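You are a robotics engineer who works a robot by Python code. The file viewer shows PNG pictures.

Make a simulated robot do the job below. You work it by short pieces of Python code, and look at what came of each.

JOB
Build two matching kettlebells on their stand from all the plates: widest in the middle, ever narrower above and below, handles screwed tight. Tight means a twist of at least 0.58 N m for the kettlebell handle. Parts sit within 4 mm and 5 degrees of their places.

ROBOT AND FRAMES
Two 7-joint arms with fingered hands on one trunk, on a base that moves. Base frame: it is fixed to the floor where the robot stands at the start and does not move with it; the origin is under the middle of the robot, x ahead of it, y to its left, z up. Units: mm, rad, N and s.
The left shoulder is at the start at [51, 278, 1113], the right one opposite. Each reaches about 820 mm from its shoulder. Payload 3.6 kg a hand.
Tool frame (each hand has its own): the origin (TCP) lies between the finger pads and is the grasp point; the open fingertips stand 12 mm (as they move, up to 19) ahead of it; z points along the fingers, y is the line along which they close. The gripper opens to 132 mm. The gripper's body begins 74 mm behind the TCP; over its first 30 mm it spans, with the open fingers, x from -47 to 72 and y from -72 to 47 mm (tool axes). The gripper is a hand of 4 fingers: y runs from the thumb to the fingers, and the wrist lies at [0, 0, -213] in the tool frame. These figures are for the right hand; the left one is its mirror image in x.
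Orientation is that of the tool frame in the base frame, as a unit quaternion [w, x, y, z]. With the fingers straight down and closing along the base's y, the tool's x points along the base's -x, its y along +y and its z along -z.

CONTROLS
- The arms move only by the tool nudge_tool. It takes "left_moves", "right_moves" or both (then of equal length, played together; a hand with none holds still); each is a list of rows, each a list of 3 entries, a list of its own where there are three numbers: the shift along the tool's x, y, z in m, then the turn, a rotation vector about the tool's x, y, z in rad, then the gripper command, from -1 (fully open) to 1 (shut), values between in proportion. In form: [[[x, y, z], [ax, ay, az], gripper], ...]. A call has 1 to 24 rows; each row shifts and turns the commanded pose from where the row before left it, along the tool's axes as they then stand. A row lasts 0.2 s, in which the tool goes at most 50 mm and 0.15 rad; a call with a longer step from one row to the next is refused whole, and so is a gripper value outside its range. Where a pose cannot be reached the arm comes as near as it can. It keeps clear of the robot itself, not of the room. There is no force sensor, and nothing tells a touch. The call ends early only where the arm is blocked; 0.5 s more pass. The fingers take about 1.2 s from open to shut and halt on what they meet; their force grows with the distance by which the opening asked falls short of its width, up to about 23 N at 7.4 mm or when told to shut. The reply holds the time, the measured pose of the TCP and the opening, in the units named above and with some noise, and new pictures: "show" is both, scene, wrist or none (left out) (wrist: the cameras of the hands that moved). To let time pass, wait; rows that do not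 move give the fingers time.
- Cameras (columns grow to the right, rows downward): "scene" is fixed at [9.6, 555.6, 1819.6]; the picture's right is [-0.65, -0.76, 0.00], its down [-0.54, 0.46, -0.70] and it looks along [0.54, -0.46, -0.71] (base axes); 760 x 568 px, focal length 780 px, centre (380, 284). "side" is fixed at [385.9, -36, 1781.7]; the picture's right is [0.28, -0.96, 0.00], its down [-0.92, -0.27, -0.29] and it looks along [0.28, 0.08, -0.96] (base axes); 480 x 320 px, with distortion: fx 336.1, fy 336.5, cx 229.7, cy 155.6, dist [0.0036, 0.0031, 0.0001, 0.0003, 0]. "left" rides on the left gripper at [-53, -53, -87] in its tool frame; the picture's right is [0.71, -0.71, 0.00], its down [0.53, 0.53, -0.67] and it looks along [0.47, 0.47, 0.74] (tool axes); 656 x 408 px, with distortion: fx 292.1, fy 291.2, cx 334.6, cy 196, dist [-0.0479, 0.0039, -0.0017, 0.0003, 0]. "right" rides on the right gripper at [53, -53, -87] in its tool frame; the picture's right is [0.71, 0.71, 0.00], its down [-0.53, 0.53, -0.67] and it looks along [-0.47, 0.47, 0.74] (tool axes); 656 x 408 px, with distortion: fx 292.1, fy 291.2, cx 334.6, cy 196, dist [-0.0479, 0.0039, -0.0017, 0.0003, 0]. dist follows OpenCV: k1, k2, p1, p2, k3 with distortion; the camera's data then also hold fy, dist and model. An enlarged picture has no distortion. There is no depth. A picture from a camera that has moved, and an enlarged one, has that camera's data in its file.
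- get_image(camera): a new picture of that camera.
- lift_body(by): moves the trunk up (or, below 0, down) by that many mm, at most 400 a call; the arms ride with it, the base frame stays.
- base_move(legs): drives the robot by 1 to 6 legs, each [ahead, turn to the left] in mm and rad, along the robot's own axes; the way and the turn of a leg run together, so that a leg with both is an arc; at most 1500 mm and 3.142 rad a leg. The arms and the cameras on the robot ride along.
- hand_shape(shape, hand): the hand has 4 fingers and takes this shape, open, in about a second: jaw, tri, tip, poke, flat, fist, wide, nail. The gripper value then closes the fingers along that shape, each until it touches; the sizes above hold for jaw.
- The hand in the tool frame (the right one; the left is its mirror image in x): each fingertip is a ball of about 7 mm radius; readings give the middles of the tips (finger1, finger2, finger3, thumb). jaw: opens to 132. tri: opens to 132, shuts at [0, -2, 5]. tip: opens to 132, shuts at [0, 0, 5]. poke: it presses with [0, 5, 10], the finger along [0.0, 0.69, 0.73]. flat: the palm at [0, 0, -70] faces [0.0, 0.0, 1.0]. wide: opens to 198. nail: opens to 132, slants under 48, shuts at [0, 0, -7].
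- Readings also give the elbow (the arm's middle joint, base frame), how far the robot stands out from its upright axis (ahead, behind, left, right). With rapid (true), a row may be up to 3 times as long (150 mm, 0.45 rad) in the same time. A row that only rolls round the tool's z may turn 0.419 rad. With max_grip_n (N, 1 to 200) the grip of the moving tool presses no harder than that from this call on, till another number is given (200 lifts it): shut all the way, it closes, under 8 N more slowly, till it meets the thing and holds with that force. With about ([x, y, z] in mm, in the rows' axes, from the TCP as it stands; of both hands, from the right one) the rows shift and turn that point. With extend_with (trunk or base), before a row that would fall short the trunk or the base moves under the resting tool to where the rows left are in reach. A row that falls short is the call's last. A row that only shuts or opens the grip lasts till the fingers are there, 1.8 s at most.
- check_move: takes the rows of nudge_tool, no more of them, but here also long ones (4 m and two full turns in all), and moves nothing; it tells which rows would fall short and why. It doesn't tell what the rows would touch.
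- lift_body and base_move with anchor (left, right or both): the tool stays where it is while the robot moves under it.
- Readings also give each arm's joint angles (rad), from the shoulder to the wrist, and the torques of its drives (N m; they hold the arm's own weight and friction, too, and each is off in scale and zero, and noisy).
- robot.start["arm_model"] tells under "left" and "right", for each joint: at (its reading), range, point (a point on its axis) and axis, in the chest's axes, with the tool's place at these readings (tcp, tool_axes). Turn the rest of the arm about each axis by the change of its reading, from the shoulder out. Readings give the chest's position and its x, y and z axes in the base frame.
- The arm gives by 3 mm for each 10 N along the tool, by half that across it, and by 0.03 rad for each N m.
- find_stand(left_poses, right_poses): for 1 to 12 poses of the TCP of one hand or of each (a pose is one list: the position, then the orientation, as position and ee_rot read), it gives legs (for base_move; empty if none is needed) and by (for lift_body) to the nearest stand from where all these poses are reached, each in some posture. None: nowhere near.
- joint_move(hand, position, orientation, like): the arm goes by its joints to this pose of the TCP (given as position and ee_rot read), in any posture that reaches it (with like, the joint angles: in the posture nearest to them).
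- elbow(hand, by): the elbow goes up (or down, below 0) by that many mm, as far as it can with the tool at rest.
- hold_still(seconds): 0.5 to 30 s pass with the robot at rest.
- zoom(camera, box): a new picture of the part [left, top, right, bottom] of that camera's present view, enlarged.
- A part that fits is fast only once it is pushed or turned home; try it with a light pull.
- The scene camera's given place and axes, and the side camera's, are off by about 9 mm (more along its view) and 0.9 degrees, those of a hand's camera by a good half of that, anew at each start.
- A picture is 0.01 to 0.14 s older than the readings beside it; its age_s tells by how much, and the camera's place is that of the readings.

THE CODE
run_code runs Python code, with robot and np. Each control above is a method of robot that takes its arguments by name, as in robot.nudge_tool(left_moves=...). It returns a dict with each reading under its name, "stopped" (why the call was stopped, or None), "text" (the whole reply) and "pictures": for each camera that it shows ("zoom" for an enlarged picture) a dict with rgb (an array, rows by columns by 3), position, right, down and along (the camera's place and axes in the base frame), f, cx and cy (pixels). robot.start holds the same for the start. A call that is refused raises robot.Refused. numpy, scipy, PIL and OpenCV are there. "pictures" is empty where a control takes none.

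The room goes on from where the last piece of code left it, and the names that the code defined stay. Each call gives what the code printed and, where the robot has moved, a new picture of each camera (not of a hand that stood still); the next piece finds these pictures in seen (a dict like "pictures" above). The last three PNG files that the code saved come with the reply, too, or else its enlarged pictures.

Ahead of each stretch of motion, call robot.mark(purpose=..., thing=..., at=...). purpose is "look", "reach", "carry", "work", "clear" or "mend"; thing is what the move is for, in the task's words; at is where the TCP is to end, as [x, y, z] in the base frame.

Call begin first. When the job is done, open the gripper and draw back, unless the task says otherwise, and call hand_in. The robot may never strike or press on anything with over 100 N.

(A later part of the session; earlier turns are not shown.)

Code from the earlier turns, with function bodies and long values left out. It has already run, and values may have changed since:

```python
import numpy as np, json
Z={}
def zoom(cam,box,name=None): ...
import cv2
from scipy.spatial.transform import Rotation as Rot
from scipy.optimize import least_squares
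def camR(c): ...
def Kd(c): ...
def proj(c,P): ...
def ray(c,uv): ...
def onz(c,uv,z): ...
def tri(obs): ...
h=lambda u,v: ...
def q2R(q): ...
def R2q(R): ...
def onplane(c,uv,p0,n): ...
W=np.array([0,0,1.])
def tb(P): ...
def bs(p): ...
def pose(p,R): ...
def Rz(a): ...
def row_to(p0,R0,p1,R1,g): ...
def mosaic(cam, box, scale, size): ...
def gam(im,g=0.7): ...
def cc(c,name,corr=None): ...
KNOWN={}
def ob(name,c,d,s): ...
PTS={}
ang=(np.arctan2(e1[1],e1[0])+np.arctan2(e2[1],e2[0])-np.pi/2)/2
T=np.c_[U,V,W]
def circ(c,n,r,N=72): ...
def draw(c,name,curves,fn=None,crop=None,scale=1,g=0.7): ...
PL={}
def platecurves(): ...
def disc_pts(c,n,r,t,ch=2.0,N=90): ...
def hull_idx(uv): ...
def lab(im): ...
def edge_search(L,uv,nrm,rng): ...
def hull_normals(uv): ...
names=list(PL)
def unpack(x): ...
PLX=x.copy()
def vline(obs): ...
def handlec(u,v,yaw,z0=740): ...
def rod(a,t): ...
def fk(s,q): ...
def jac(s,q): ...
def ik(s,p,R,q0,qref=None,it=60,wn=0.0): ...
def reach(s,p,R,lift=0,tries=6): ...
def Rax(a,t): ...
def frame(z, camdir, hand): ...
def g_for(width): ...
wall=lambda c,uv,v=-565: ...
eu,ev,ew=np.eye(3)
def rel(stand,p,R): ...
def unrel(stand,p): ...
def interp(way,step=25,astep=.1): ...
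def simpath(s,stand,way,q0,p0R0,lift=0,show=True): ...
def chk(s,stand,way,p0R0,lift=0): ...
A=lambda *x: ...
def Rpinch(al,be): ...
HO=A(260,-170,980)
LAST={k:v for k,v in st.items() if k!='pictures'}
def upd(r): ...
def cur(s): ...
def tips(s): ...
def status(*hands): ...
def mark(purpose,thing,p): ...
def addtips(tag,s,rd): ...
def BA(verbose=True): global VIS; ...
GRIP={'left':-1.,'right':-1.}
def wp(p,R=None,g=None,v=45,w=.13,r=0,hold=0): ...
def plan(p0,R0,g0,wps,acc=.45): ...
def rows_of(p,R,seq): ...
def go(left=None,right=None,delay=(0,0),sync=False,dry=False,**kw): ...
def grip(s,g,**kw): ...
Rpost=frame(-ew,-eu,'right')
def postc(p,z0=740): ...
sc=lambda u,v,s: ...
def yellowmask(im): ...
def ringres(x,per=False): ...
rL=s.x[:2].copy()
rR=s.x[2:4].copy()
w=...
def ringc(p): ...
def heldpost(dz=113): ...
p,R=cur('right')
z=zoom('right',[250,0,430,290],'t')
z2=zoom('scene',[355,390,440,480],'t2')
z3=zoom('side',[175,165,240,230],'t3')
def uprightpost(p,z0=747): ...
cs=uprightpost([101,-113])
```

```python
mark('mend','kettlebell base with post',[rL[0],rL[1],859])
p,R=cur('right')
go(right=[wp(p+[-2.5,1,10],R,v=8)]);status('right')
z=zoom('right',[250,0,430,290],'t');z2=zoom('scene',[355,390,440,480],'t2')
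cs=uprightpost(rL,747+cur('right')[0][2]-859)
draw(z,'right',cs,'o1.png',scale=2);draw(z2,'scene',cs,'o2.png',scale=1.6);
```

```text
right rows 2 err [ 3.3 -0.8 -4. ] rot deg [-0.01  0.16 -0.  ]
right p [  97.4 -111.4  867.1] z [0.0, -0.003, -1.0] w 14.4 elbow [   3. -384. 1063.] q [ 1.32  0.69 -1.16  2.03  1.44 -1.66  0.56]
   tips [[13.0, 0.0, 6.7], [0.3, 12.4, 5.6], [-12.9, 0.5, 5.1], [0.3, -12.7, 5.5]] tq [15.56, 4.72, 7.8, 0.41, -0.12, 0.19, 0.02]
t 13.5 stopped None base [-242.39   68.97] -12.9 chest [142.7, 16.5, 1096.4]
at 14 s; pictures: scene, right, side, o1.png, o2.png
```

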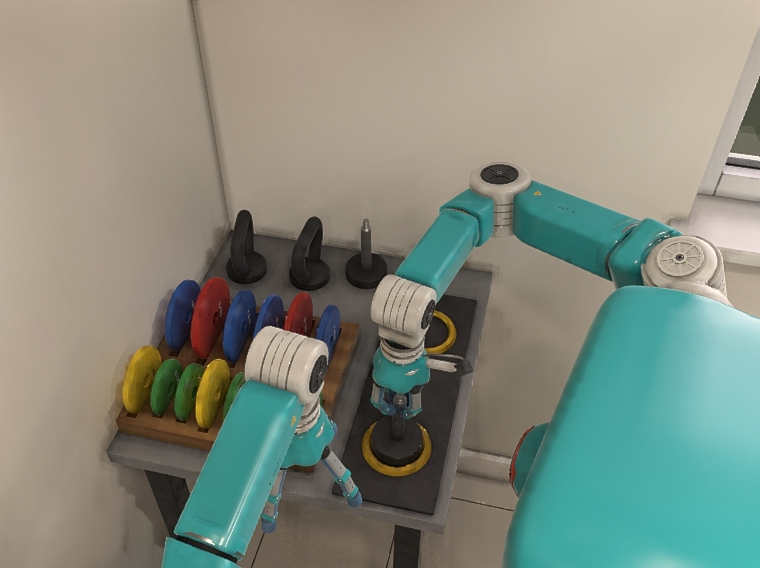

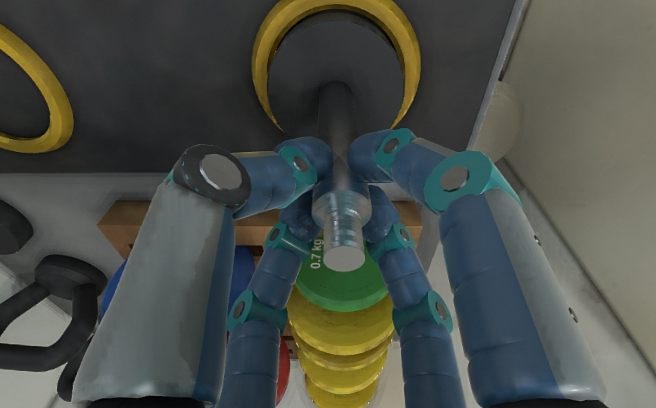

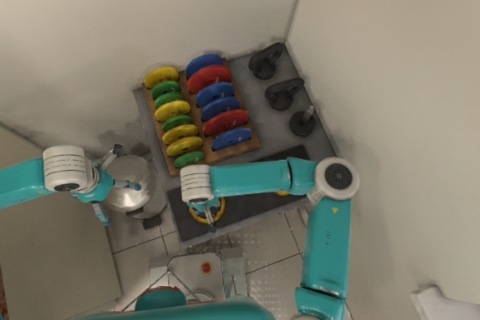

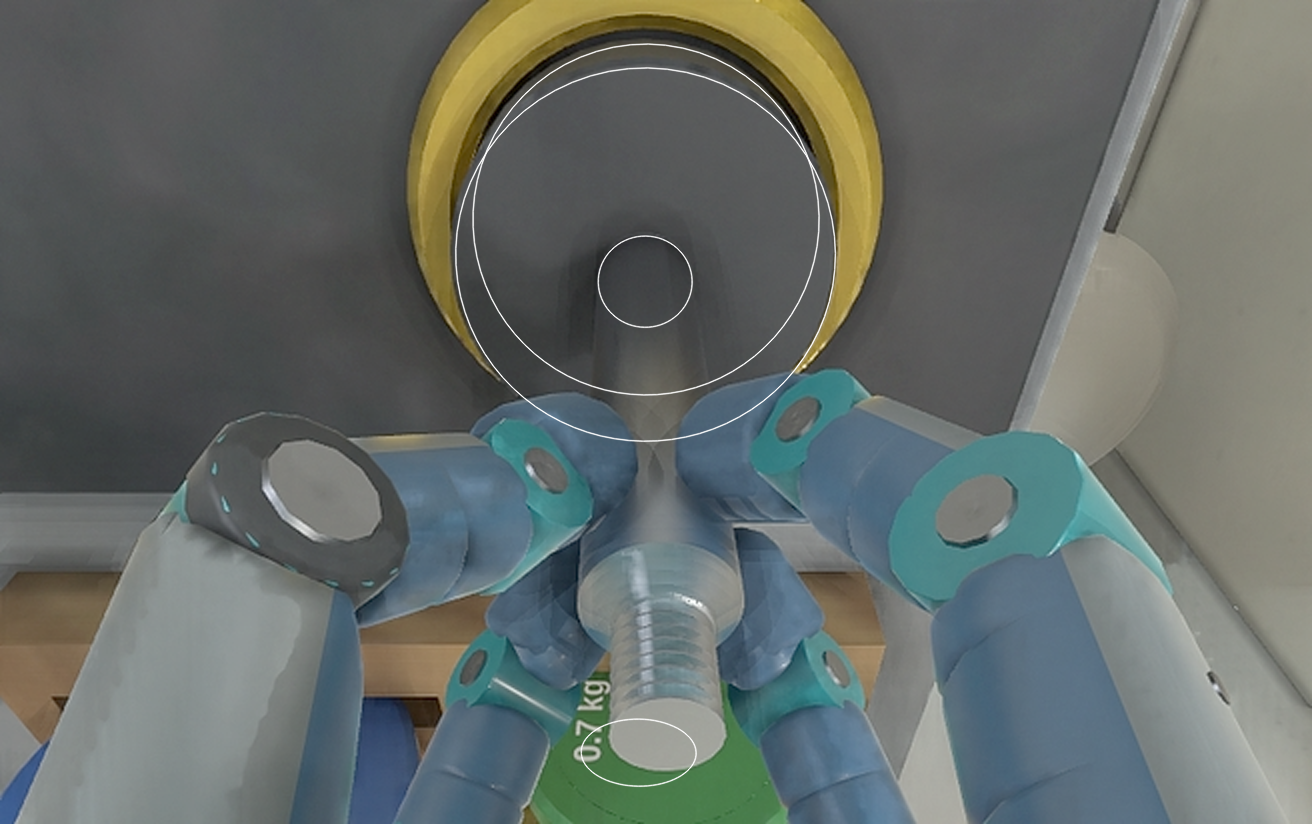

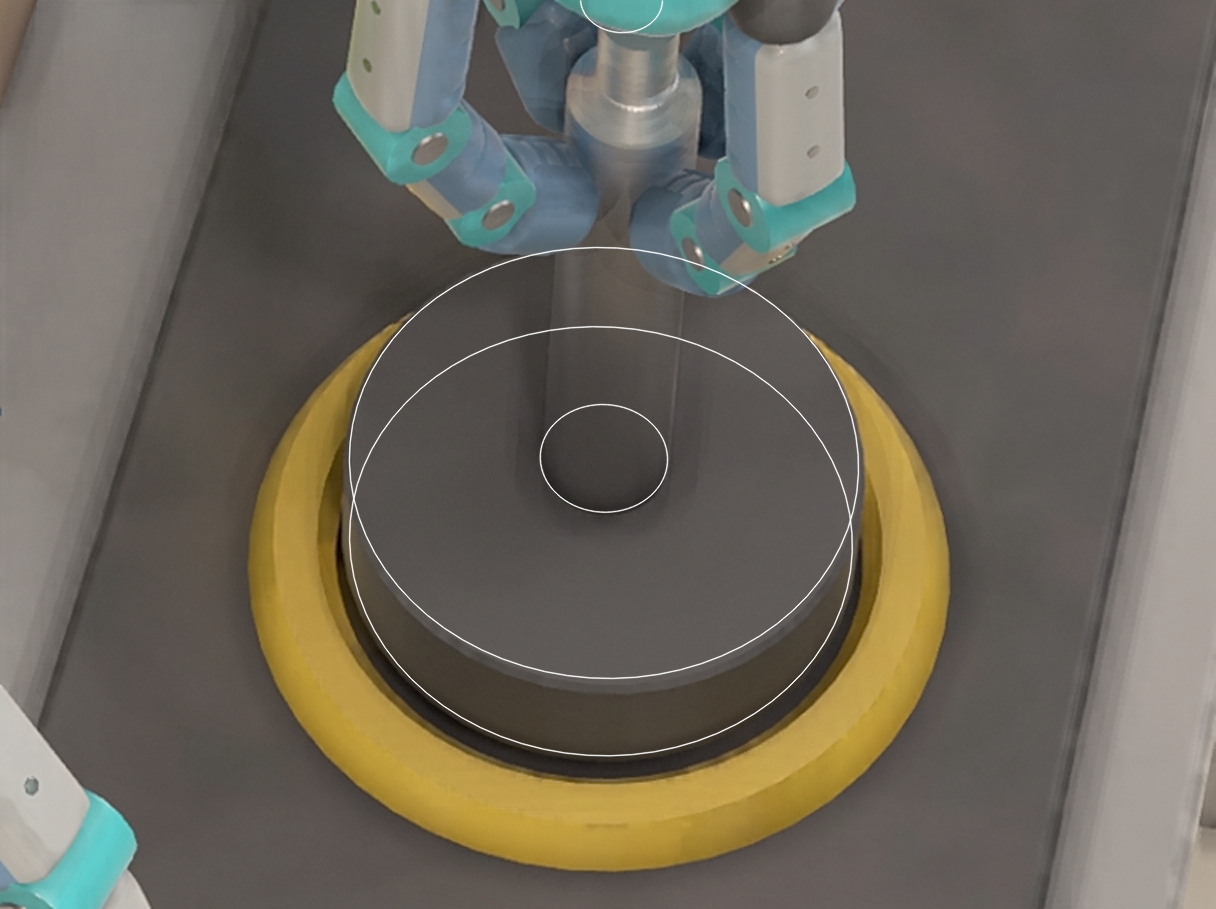

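```python
mark('carry','kettlebell base with post',[rL[0],rL[1],858])
p,R=cur('right')
go(right=[wp(p+[0,0,-8],R,v=5,r=1),wp(p+[2,-1,-13],R,v=4)]);status('right')
```

```text
right rows 4 err [-0.8  1.4  6. ] rot deg [ 0.09 -0.07 -0.11]
right p [  98.6 -111.   860.1] z [0.002, -0.001, -1.0] w 14.6 elbow [   1. -385. 1056.] q [ 1.3   0.69 -1.17  2.02  1.42 -1.64  0.55]
   tips [[13.3, -0.1, 5.4], [0.3, 12.4, 5.6], [-12.9, 0.5, 5.1], [0.3, -12.7, 5.5]] tq [11.88, 3.43, 4.37, 0.59, -0.01, 0.68, 0.12]
t 14.8 stopped None base [-242.39   68.97] -12.9 chest [142.3, 16.3, 1096.6]
at 15 s; pictures: scene, right, side
```

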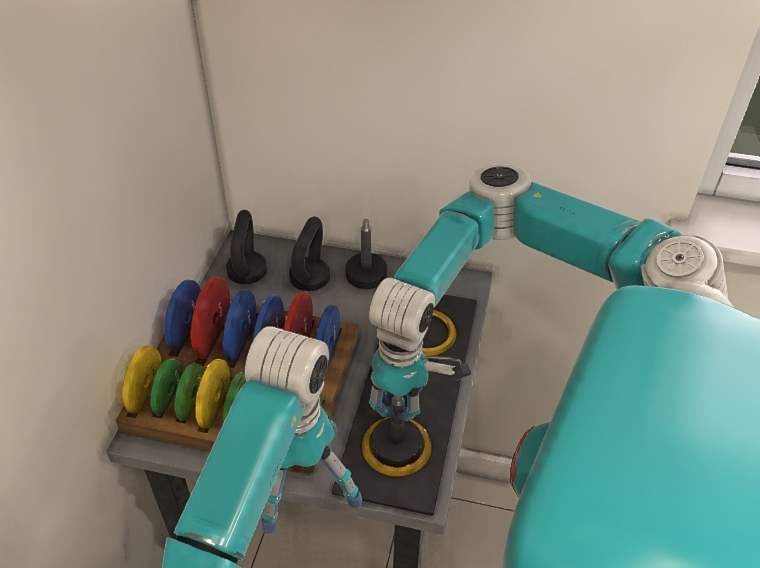

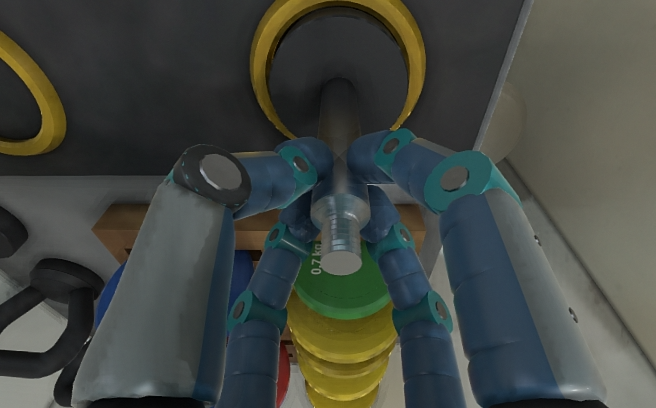

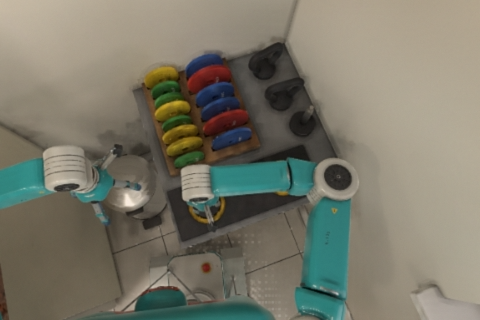

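```python
NOM={'right':(p+[2,-1,-13],R)}
def go(left=None,right=None,delay=(0,0),dry=False,nom=(),**kw):
    seq={};start={}
    for s,w,d in(('left',left,delay[0]),('right',right,delay[1])):
        if w:
            p,R=start[s]=NOM[s] if s in nom else cur(s);seq[s]=[(p,R,GRIP[s])]*d+plan(p,R,GRIP[s],w)
    N=max(len(x) for x in seq.values());rows={}
    for s in seq: rows[s]=rows_of(*start[s],seq[s]+[seq[s][-1]]*(N-len(seq[s])))
    if dry:
        print(N,'rows',{s:len(seq[s]) for s in seq},end=' ')
        print(robot.check_move(**{s+'_moves':rows[s][:24] for s in rows})['text'].split('fingertips')[0][:400].replace('\n',' '))
        return seq
    for a in range(0,N,24):
        b=min(N,a+24);r=upd(robot.nudge_tool(**{s+'_moves':rows[s][a:b] for s in rows},**kw))
        for s in rows: GRIP[s]=rows[s][b-1][2]
        if r['stopped'] or any('short' in k_ for k_ in r): print('!!',r['text']);break
    for s in seq:
        NOM[s]=seq[s][-1][:2];p,R=cur(s);print(s,'rows',N,'err',(p-seq[s][-1][0]).round(1),'rot deg',np.degrees(Rot.from_matrix(R@seq[s][-1][1].T).as_rotvec()).round(2))
    return r
mark('clear','kettlebell base with post',[99,-112,925])
grip('right',g_for(46))
pB=tb(PTS['pB'])
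mark('reach','second kettlebell base with post',[pB[0],pB[1],915])
w=[wp([99,-112,935],Rpost,r=25),wp([190,-300,935],r=80),wp([pB[0],pB[1],930],r=10),wp([pB[0],pB[1],915],v=20)]
go(right=w,nom=['right'],dry=True);go(right=w,nom=['right']);status('right')
z=zoom('right',[220,0,460,290],'t');draw(z,'right',uprightpost(pB,740),'o1.png',scale=1.5)
z2=zoom('scene',[355,380,440,480],'t2');draw(z2,'scene',uprightpost([99.5,-112.5],748.5),'o2.png',scale=1.5)
z3=zoom('side',[175,165,240,230],'t3');draw(z3,'side',uprightpost([99.5,-112.5],748.5),'o3.png',scale=2);
```

```text
14 rows {'right': 14} every row is in reach right 
right rows 14 err [-2.6  0.5 -0.4] rot deg [-0.01  0.16 -0.5 ]
right p [ 240.8 -489.8  914.6] z [-0.003, -0.0, -1.0] w 46.9 elbow [ -44. -444. 1105.] q [ 1.34  0.97 -1.03  0.88  1.46 -1.66 -0.83]
   tips [[29.7, -0.2, 5.5], [0.1, 30.1, 4.6], [-29.9, 0.3, 5.0], [0.5, -28.9, 5.6]] tq [14.16, 7.49, 3.47, 0.26, -0.11, 0.32, 0.14]
t 19.4 stopped None base [-242.39   68.97] -12.9 chest [141.9, 17.4, 1097.8]
at 19 s; pictures: scene, right, side, o1.png, o2.png, o3.png
```

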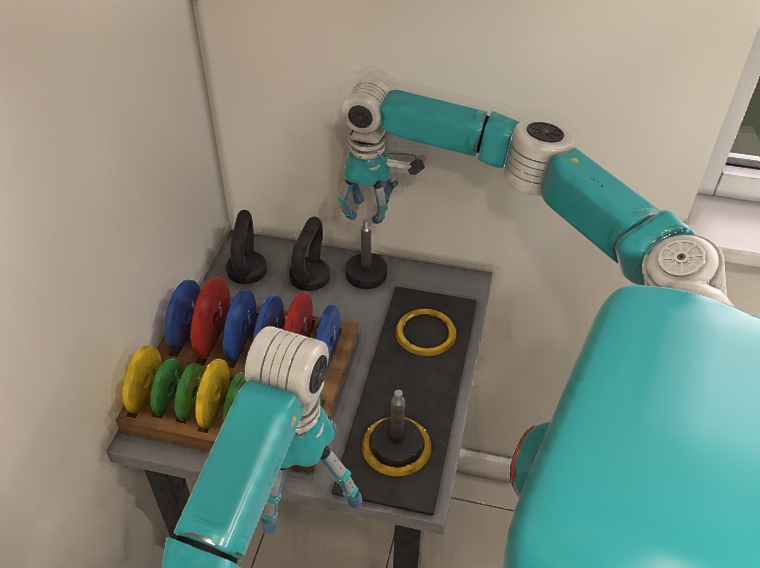

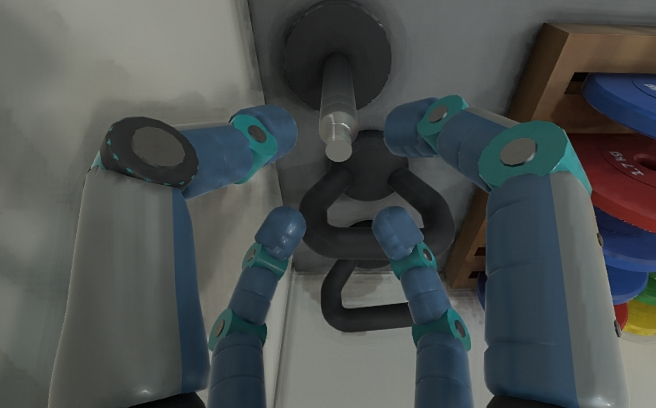

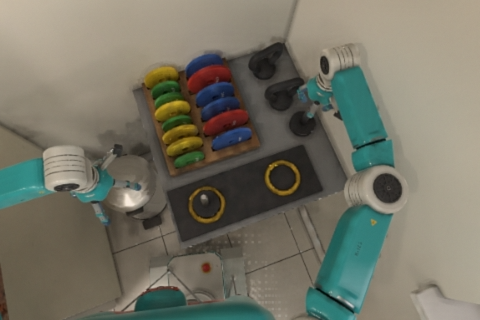

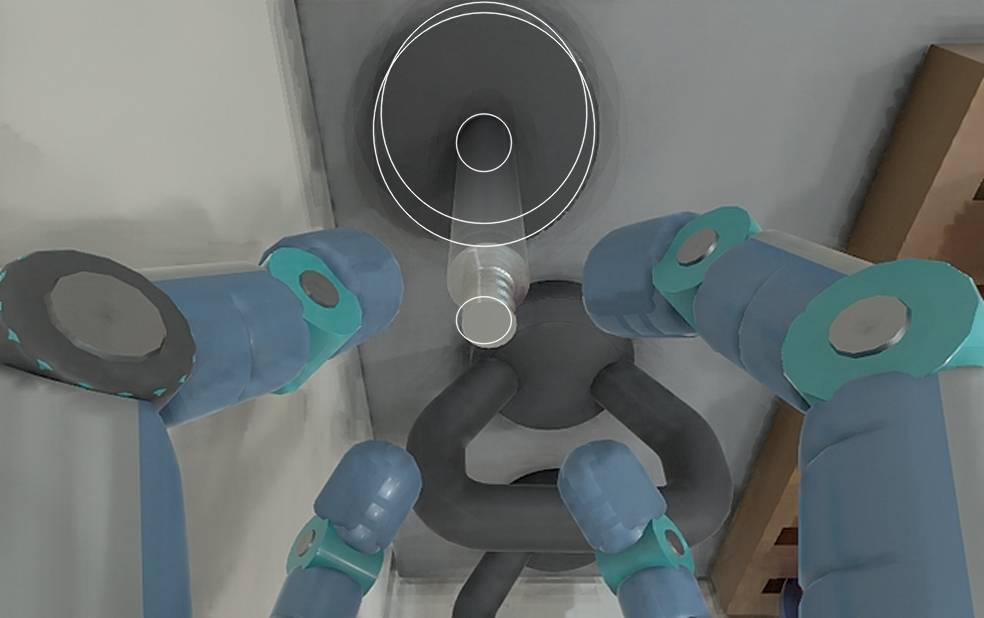

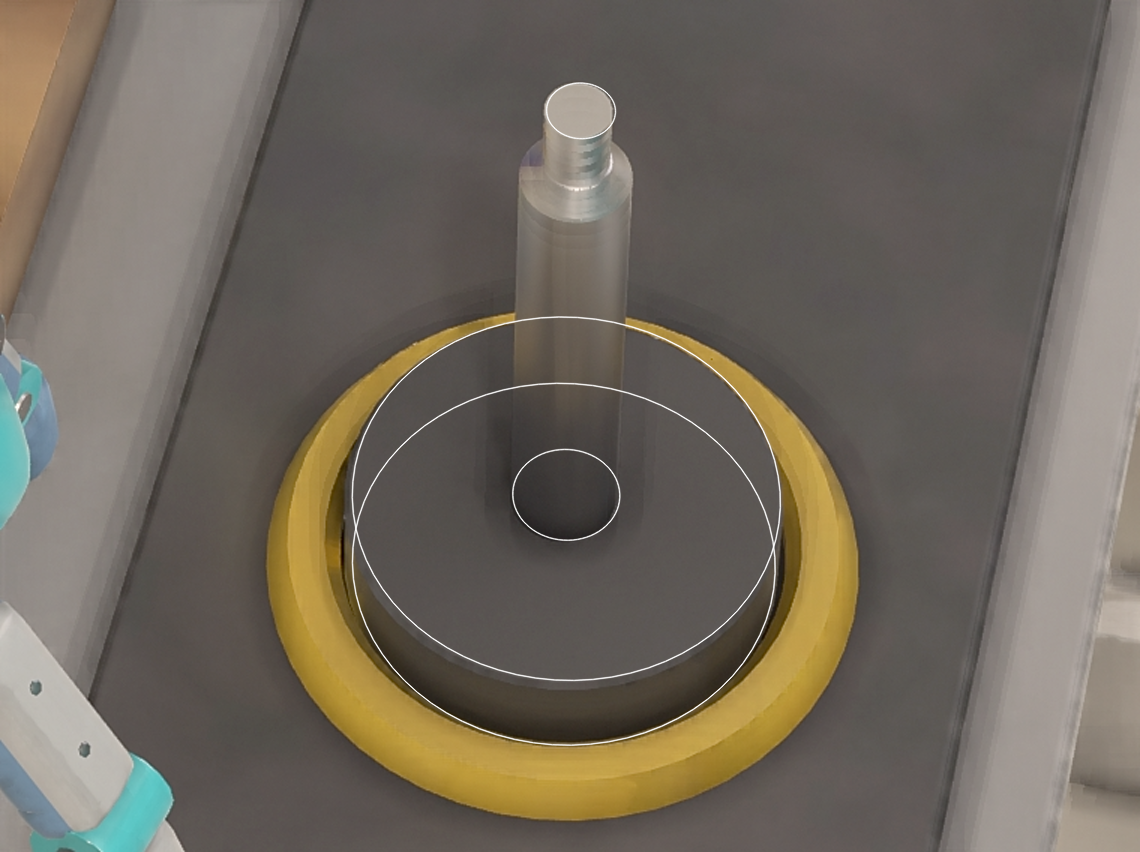

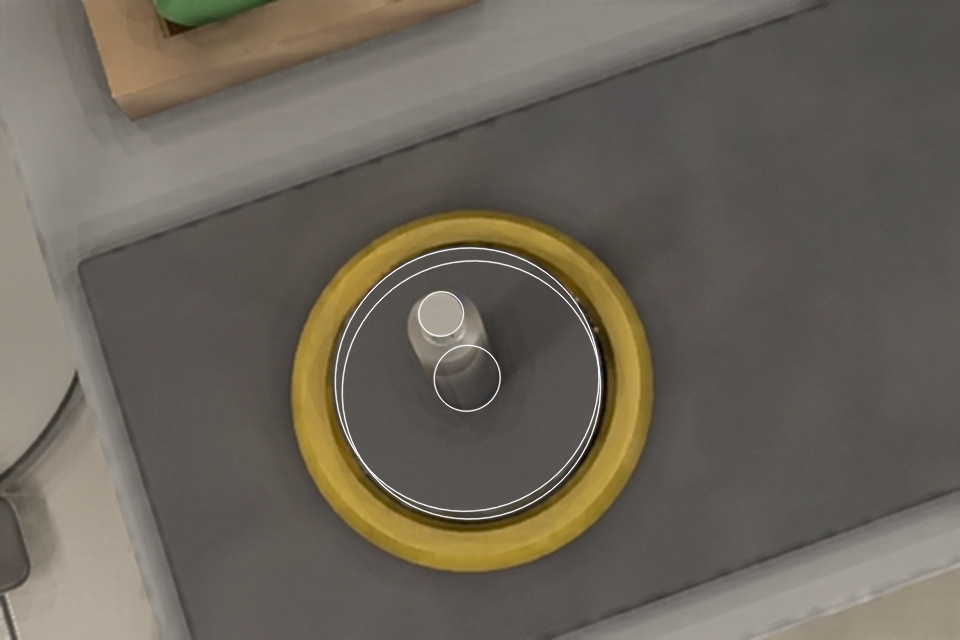

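```python
Z['rH']=mosaic('right',[230,100,500,350],4,(656,408))
postL=A(99.6,-112.4,889)
mark('reach','second kettlebell base with post',[pB[0],pB[1],851])
go(right=[wp([pB[0]+.3,pB[1]+.4,850],Rpost,v=30)])
grip('right',1);status('right');gzB=cur('right')[0][2]
def stand_now(): b=LAST['robot x, y, heading'];return tb([b[0],b[1],0])[:2],np.degrees(b[2]-ang)
def as_now(stand,p,R,lift=0):
    q,Q=rel(stand,p,R);c,phi=stand_now();M=Rz(np.radians(phi));return M@q+np.r_[c,0]-[0,0,lift],M@Q
def check(stand,left=None,right=None,lift=0):
    kw={};N=max(len(x) for x in(left,right) if x)
    for s,w in(('left',left),('right',right)):
        if w: w=w+[w[-1]]*(N-len(w));kw[s+'_moves']=rows_of(*cur(s),[(*as_now(stand,p,R,lift),0) for p,R in w])
    return robot.check_move(**kw)['text'].split('fingertips')[0][:330].replace('\n',' ')
t=np.radians(108);Rh=frame(eu,ew*np.cos(t)+ev*np.sin(t),'right');Rd=Rax(ev,np.pi/2)@Rh
for S in((A(-255,76),-42),(A(-242,69),-42),(A(-262,66),-43)):
    print(S,rel(S,postL,Rd)[0],rel(S,A(35,-22,0),Rd)[0])
    print(check(S,left=[(A(330,20,1000),Rpinch(35,0))],right=[(A(100,-363,930),Rd),(A(100,-363,810),Rd),(A(100,-363,930),Rd),(HO,Rh),(A(100,-112,930),Rd),(A(100,-112,810),Rd)]))
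    for al,be in((50,10),(55,14),(60,14)):
        R=Rpinch(al,be);p=A(513,-248,850)-5*R[:,2]
        print(al,be,check(S,right=[(A(100,-363,930),Rd)],left=[(p-60*R[:,2],R),(p,R),(p+[0,0,60],R)]))
```

```text
right rows 4 err [-0.  -0.2  0.1] rot deg [ 0.19 -0.31  0.08]
right p [ 243.6 -490.2  848.8] z [0.004, 0.005, -1.0] w 17.0 elbow [ -44. -441. 1079.] q [ 1.26  0.92 -1.08  0.85  1.47 -1.53 -0.86]
   tips [[11.8, 0.4, 4.7], [-0.4, 13.4, 4.5], [-14.9, -0.1, 4.0], [-0.2, -13.2, 4.5]] tq [15.4, 8.66, 4.11, 0.03, -0.29, 0.61, 0.04]
t 22.7 stopped None base [-242.39   68.97] -12.9 chest [141.5, 15.7, 1095.7]
(array([-255.,   76.]), -42) [389.58  97.27 889.  ] [281.09 121.22   0.  ]
every row is in reach left 
50 10 left hand would fall short: row 2, 3 (row 2: the arm is stretched; short by 17.0 mm and 0.0 rad; the last pose is in reach with the trunk moved by -50.0 mm; with extend_with the robot looks for a place from which the rows are in reach) left 
55 14 every row is in reach left 
60 14 every row is in reach left 
(array([-242.,   69.]), -42) [375.24  93.77 889.  ] [266.74 117.72   0.  ]
every row is in reach left 
50 10 every row is in reach left 
55 14 every row is in reach left 
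60 14 every row is in reach left 
(array([-262.,   66.]), -43) [386.13 116.14 889.  ] [277.23 138.19   0.  ]
every row is in reach left 
50 10 left hand would fall short: row 2 (row 2: the arm is stretched; short by 10.0 mm and 0.0 rad; another posture of the arm reaches the last pose; with extend_with the robot looks for a place from which the rows are in reach) left 
55 14 every row is in reach left 
60 14 every row is in reach left
at 23 s; pictures: scene, right, side, 323_zoom.png, 324_zoom.png, 325_zoom.png
```

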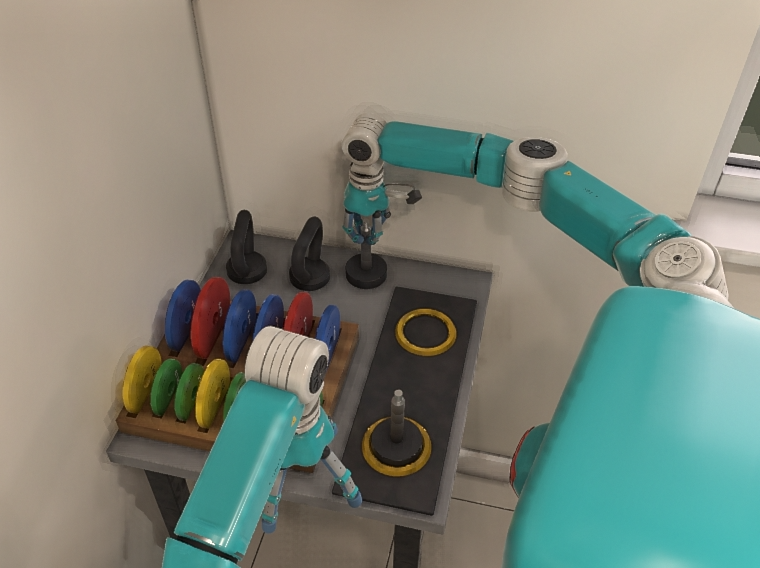

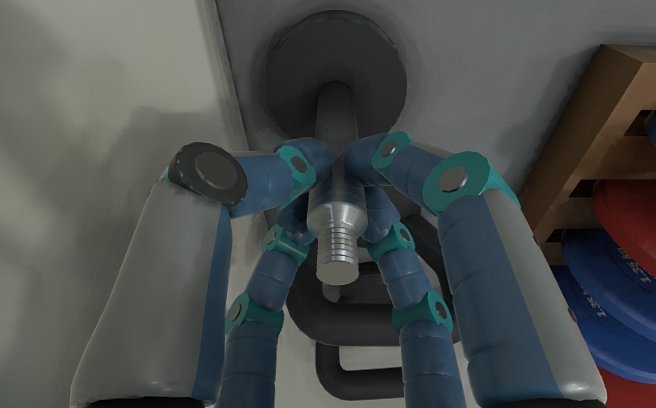

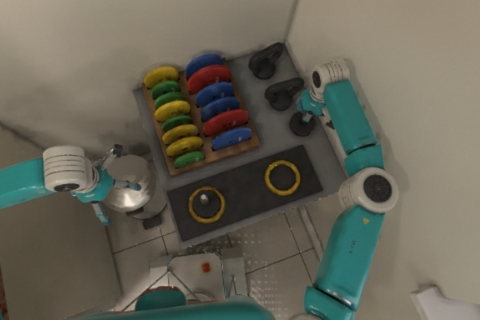

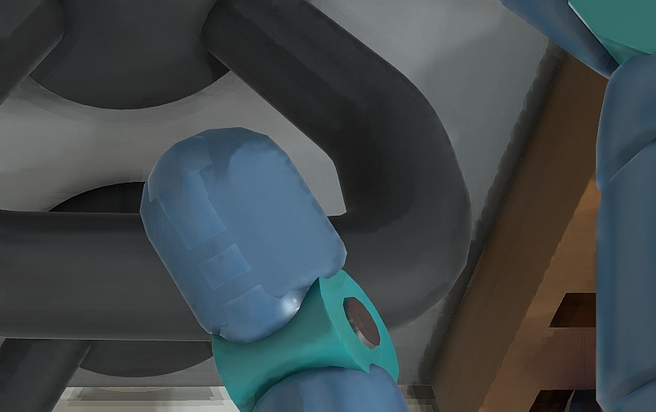

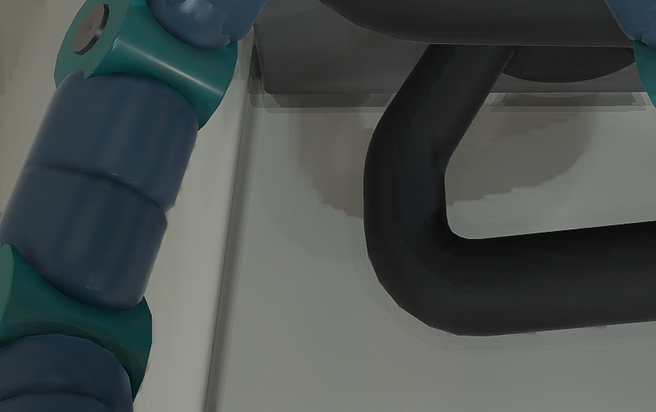

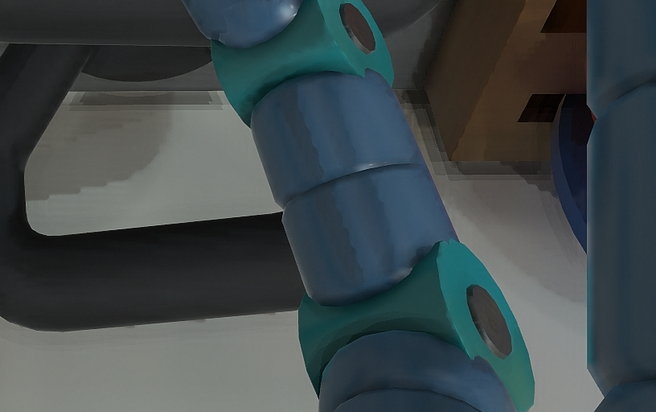

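```python
from functools import lru_cache
@lru_cache(None)
def finger(r,z=5.):
    def f(x):
        a=[x[0],x[0]-x[1],x[0]-1.6*x[1]];P=[np.array([35,-73.5])]
        for l,t in zip((40,28.4,18.9),a): P.append(P[-1]+l*np.array([np.sin(t),np.cos(t)]))
        return np.array(P)
    return f(least_squares(lambda x:f(x)[3]-[r,z],[.4,.6]).x)
for r in(73,54,34,25,20,13.5): print(r,finger(r).round(1).tolist())
def handpts(p,R,r,z=5.):
    F=finger(round(float(r),1),z);out=[]
    for d in([1,0],[0,1],[-1,0],[0,-1]):
        J=np.array([[a*d[0],a*d[1],b] for a,b in F])
        for k,(r0,r1) in enumerate(((9,9),(9,8),(8,7))):
            for t in np.linspace(0,1,8): out.append(np.r_[p+R@(J[k]*(1-t)+J[k+1]*t),r0+(r1-r0)*t])
    return np.array(out)
def d_plate(H,c,rad,n=eu,th=14):
    d=H[:,:3]-c;a=np.abs(d@n)-th/2+2;b=np.linalg.norm(d-np.outer(d@n,n),axis=1)-rad+2
    return (np.hypot(np.maximum(a,0),np.maximum(b,0))+np.minimum(np.maximum(a,b),0)-2-H[:,3])
def pinch_pose(c,rad,al,be,depth,gam_=0):
    R=Rpinch(al,be);g=np.radians(gam_);tipc=c+(rad-depth)*A(0,np.sin(g),np.cos(g));return tipc-5*R[:,2],R
# refit the rack with the present calibration
views=[(cc(Z[n],k),lab(Z[n]['rgb'])) for n,k in(('Ms','side'),('Mc','scene'),('Mr','right'),('Mr2','right'))]
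def fit_rack(x,views,names_,rngs=(8,5,3)):
    for rng in rngs:
        D=unpack(x);M=[]
        for vi,(c,L) in enumerate(views):
            hulls={n:proj(c,disc_pts(*D[n])) for n in names_}
            for n in names_:
                P=disc_pts(*D[n]);idx=hull_idx(hulls[n]);uv=hulls[n][idx];nr=hull_normals(uv);ok=P[idx,2]>779
                for m in names_:
                    if m!=n and np.linalg.norm(D[m][0]-c['position'])<np.linalg.norm(D[n][0]-c['position']):
                        hp=hulls[m][hull_idx(hulls[m])].astype(np.float32)
                        ok&=np.array([cv2.pointPolygonTest(hp,(float(a),float(b)),True)<-6 for a,b in uv])
                if vi==1: ok&=(uv[:,1]<(950-(uv[:,0]-720)*1.12)-40)|(uv[:,0]<680)
                if vi==3: ok&=(uv[:,0]>130)&(uv[:,1]<1000)&~((uv[:,0]<410)&(uv[:,1]>840))
                e,g=edge_search(L,uv,nr,rng);ok&=g>4
                M.append((c,n,idx[ok],e[ok],nr[ok]))
        def res(x):
            D=unpack(x);P={n:disc_pts(*D[n]) for n in names_}
            return np.concatenate([((proj(c,P[n][i])-e)*nr).sum(1) for c,n,i,e,nr in M if len(i)]+[x[8::4]/0.01,x[9::4]/0.02])
        x=least_squares(res,x,loss='soft_l1',f_scale=0.7).x
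    print(np.median(np.abs(res(x))),x[:6]);return x
x=PLX.copy();x[6::4]+=3;PLX=fit_rack(x,views,names)
RAD=dict(zip('GYBR',PLX[:4]))
for i,n in enumerate(names): PL[n]=np.r_[PLX[6+4*i:8+4*i],PLX[5]+RAD[n[0]]];print(n,PL[n],np.degrees(PLX[8+4*i:10+4*i]))
for al in(20,35,50):
  for be in(0,10,15,20):
    o=[]
    for depth,gm in((14,0),(17,0),(14,25),(17,25),(17,45)):
        p,R=pinch_pose(PL['G1'],RAD['G'],al,be,depth,gm);H=handpts(p,R,24.7);Hc=handpts(p,R,19);tp_=Hc[23::24,:3]-PL['G1']
        o.append('%5.1f %4.1f %4.1f|'%(d_plate(H,PL['Y2'],RAD['Y']).min(),d_plate(H,PL['G1'],RAD['G']).min(),RAD['G']-np.hypot(tp_[:,1],tp_[:,2]).max()))
    print(al,be,*o)
```

```text
73 [[35.0, -73.5], [54.1, -38.3], [65.9, -12.5], [73.0, 5.0]]
54 [[35.0, -73.5], [58.8, -41.3], [59.9, -13.0], [54.0, 5.0]]
34 [[35.0, -73.5], [52.4, -37.5], [45.6, -9.9], [34.0, 5.0]]
25 [[35.0, -73.5], [47.6, -35.5], [37.9, -8.8], [25.0, 5.0]]
20 [[35.0, -73.5], [44.3, -34.6], [33.3, -8.4], [20.0, 5.0]]
13.5 [[35.0, -73.5], [39.5, -33.8], [27.0, -8.2], [13.5, 5.0]]
0.49507014036155306 [ 46.87  55.76  63.97  71.71  13.95 743.81]
G1 [ 239.93 -105.77  790.67] [0.08 0.28]
Y2 [ 280.68 -105.87  799.56] [-0.02 -0.5 ]
Y3 [ 321.66 -105.91  799.56] [-0.01 -0.75]
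G4 [ 362.59 -106.02  790.67] [-0.05 -1.  ]
Y5 [ 403.69 -105.77  799.56] [ 0.06 -1.  ]
G6 [ 444.74 -105.95  790.67] [-0.   -1.27]
G7 [ 485.68 -105.72  790.67] [ 0.12 -1.36]
Y8 [ 526.44 -105.46  799.56] [ 0.36 -1.02]
B1 [ 253.3  -248.15  807.77] [-0.01 -0.31]
R2 [ 305.38 -248.01  815.51] [ 0.06 -0.39]
B3 [ 357.66 -248.29  807.77] [ 0.07 -0.11]
B4 [ 409.57 -248.05  807.77] [ 0.14 -0.43]
R5 [ 461.4  -247.73  815.51] [ 0.14 -0.76]
B6 [ 513.64 -248.05  807.77] [ 0.28 -0.28]
20 0  -4.8  3.5  7.3|  -5.4  3.5 10.2|  -4.1  3.5 10.3|  -4.8  3.5 13.1|  -6.5  3.5  9.3|
20 10   1.0  3.2  5.5|   0.6  3.2  8.4|   1.2  3.2  8.2|   1.0  3.2 11.0|   0.2  3.2  7.6|
20 15   3.4  2.9  4.6|   3.4  2.9  7.4|   3.5  2.9  7.1|   3.4  2.9 10.0|   3.3  2.9  6.7|
20 20   5.5  2.4  3.6|   5.5  2.4  6.5|   5.5  2.4  6.1|   5.5  2.4  9.0|   5.5  2.4  5.9|
35 0  -6.1  3.5  4.8|  -6.5  3.5  7.7|  -3.1  3.5  9.3|  -3.9  3.5 12.1|  -5.2  3.5 12.1|
35 10   0.4  3.2  3.3|   0.2  3.2  6.2|   1.5  3.2  7.2|   1.3  3.2 10.1|   0.7  3.2 10.1|
35 15   3.3  2.9  2.5|   3.3  2.9  5.5|   3.6  2.9  6.2|   3.5  2.9  9.1|   3.4  2.9  9.1|
35 20   5.5  2.4  1.7|   5.5  2.4  4.7|   5.5  2.4  5.2|   5.5  2.4  8.1|   5.5  2.4  8.1|
50 0  -7.6  3.5  2.9|  -7.6  3.5  5.8|  -4.2  3.5  6.4|  -4.8  3.5  9.3|  -4.0  3.5 13.1|
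50 10  -0.2  3.2  1.7|  -0.3  3.2  4.6|   1.1  3.2  4.7|   1.0  3.2  7.6|   1.2  3.2 11.0|
50 15   3.2  2.9  1.1|   3.2  2.9  4.1|   3.5  2.9  3.8|   3.4  2.9  6.7|   3.5  2.9 10.0|
50 20   5.5  2.4  0.5|   5.5  2.4  3.5|   5.5  2.4  2.9|   5.5  2.4  5.9|   5.5  2.4  9.0|
at 23 s; pictures: none, as the robot has not moved
```

```python
SA=(A(-253,75),-42)
pG,RG=pinch_pose(PL['G1'],RAD['G'],30,14,18,20)
pre,Rpre=as_now(SA,pG-RG[:,2]*100,RG)
print(pG,pre)
p,R=cur('right')
wr=[wp([p[0]-3,p[1]+3,900],Rpost,v=25,r=25),wp([212,-400,903],r=60,v=38),wp([150,-258,903],v=38)]
wl=[wp(pre,Rpre,g_for(35))]
go(left=wl,right=wr,dry=True)
mark('carry','second kettlebell base with post',[150,-258,903])
go(left=wl,right=wr);status()
```

```text
[238.72 -93.47 822.  ] [224.42 191.69 906.03]
10 rows {'left': 7, 'right': 10} every row is in reach left 
left rows 10 err [-1.1 -0.9 -0.2] rot deg [-0.19 -0.07 -0.09]
right rows 10 err [-0.2  0.1 -1.4] rot deg [-0.26  0.22  0.08]
left p [223.3 190.8 905.8] z [0.448, -0.31, -0.839] w 35.8 elbow [  94.  545. 1070.] q [ 0.93  1.23 -0.86  2.41 -2.15  1.32 -0.18]
   tips [[-23.4, -0.2, 4.5], [0.2, 24.4, 5.1], [24.2, -0.2, 5.3], [0.6, -24.4, 5.2]] tq [10.38, 5.8, 4.79, 0.63, -0.17, -0.14, -0.04]
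right p [ 149.8 -257.9  901.6] z [-0.004, -0.005, -1.0] w 16.9 elbow [ -58. -455. 1086.] q [ 1.25  0.99 -1.02  1.85  1.51 -1.68  0.08]
   tips [[11.8, 0.4, 4.7], [-0.4, 13.4, 4.5], [-14.9, -0.1, 4.0], [-0.2, -13.2, 4.5]] tq [16.35, 7.34, 8.07, -0.08, -0.14, 0.14, 0.08]
t 25.7 stopped None base [-242.39   68.97] -12.9 chest [141.8, 15.4, 1098.5]
at 26 s; pictures: scene, right, left, side
```

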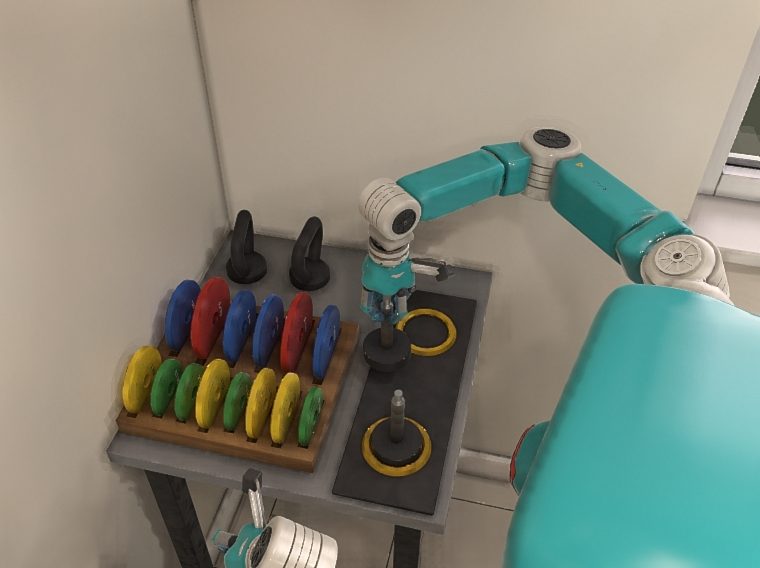

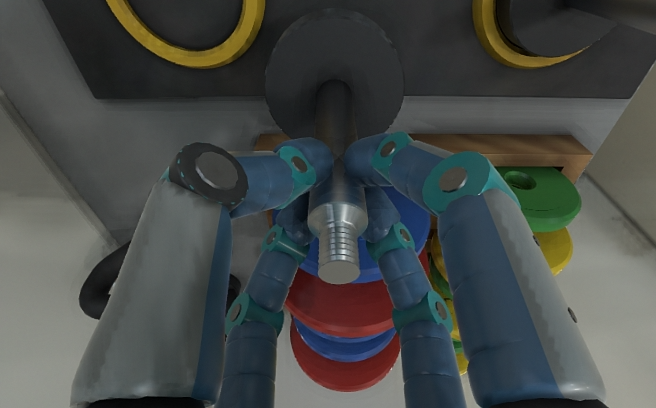

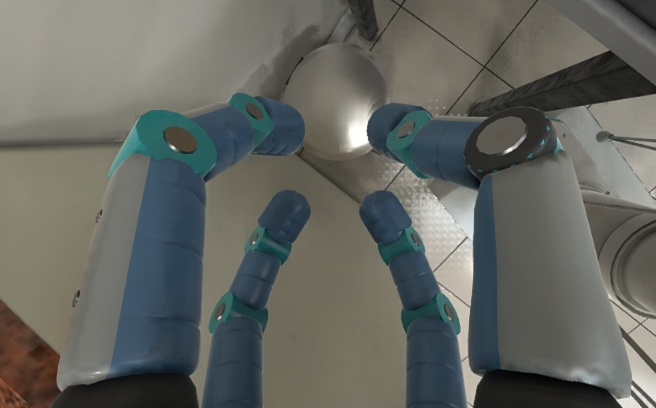

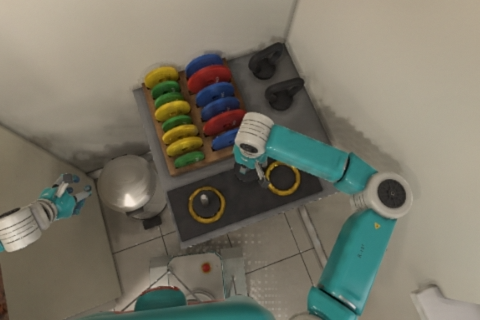

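```python
r=upd(robot.base_move(legs=[[-12,-0.508]],anchor='right'));status();print(r['stopped'],r['text'][-200:])
S=stand_now();print(S,rel(S,A(35,-22,0),Rd)[0],rel(S,postL,Rd)[0])
```

```text
left p [212.6 -43.3 906.8] z [0.233, -0.486, -0.842] w 35.8 elbow [ 297.  317. 1052.] q [ 0.99  1.12 -0.89  2.4  -2.17  1.41 -0.13]
   tips [[-23.4, -0.2, 4.5], [0.2, 24.4, 5.1], [24.2, -0.2, 5.3], [0.6, -24.4, 5.2]] tq [10.92, 4.63, 4.7, 0.48, -0.24, -0.21, -0.1]
right p [ 149.1 -258.   901.8] z [-0.003, -0.0, -1.0] w 17.0 elbow [-134. -332. 1098.] q [ 1.55  0.3  -1.14  1.11  1.45 -1.66 -0.42]
   tips [[11.8, 0.4, 4.7], [-0.4, 13.4, 4.5], [-14.9, -0.1, 4.0], [-0.2, -13.2, 4.5]] tq [19.65, 6.93, 6.93, 0.63, -0.14, 0.19, 0.05]
t 31.0 stopped None base [-230.75   98.27] -42.3 chest [134.4, 37.5, 1095.9]
None ding: [122.9, 41.0, -0.117]
stands out: [574.0, 256.0, 584.0, 344.0]
chest position: [134.4, 37.5, 1095.9]
chest axes: [[0.9921, -0.114, -0.0517], [0.1142, 0.9935, -0.0001], [0.0514, -0.0058, 0.9987]]
(array([-230.75,   98.27]), np.float64(-42.330635551981864)) [277.45  90.04   0.  ] [386.08  66.72 889.  ]
at 31 s; pictures: scene, left, side
```

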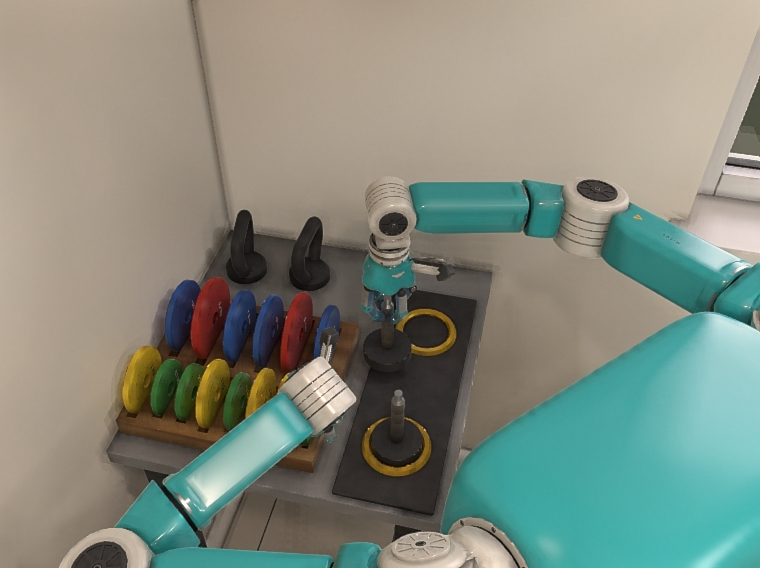

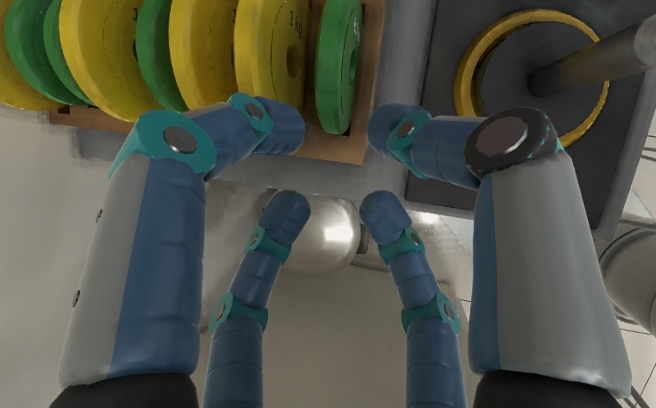

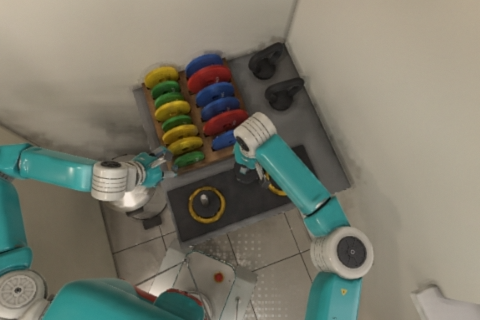

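```python
mark('carry','second kettlebell base with post',[rR[0],rR[1],857])
go(right=[wp([rR[0],rR[1],890],Rpost,v=35,r=15),wp([rR[0],rR[1],870],v=15)]);status('right')
def uprightpost(p,z0=748.5): return [circ(bs([p[0],p[1],z0+z]),W,r) for r,z in((41,0),(41,21),(10,22),(6,140.5))]
z=zoom('right',[250,0,430,290],'t');z2=zoom('scene',[385,280,470,370],'t2')
cs=uprightpost(rR,748.5+cur('right')[0][2]-857.4)
draw(z,'right',cs+ringc(rR),'o1.png',scale=2);draw(z2,'scene',cs+ringc(rR),'o2.png',scale=1.6)
Z['Ml4']=mosaic('left',[200,0,656,260],3,(656,408))
pts=[(PTS[n],(0,255,255)) for n in PTS if n not in KNOWN]+uprightpost(postL)
draw(Z['Ml4'],'left',pts,'o3.png');
```

```text
right rows 6 err [-0.9  1.2  0. ] rot deg [-0.01  0.16  0.08]
right p [  99.  -362.3  870. ] z [-0.003, -0.0, -1.0] w 17.0 elbow [-193. -386. 1075.] q [ 1.41  0.53 -1.12  1.21  1.41 -1.62 -0.59]
   tips [[11.8, 0.4, 4.7], [-0.4, 13.4, 4.5], [-14.9, -0.1, 4.0], [-0.2, -13.2, 4.5]] tq [20.34, 6.64, 7.29, 0.59, -0.17, 0.18, 0.07]
t 33.5 stopped None base [-230.75   98.27] -42.3 chest [134.5, 37.2, 1095.9]
at 34 s; pictures: scene, right, side, o1.png, o2.png, o3.png
```

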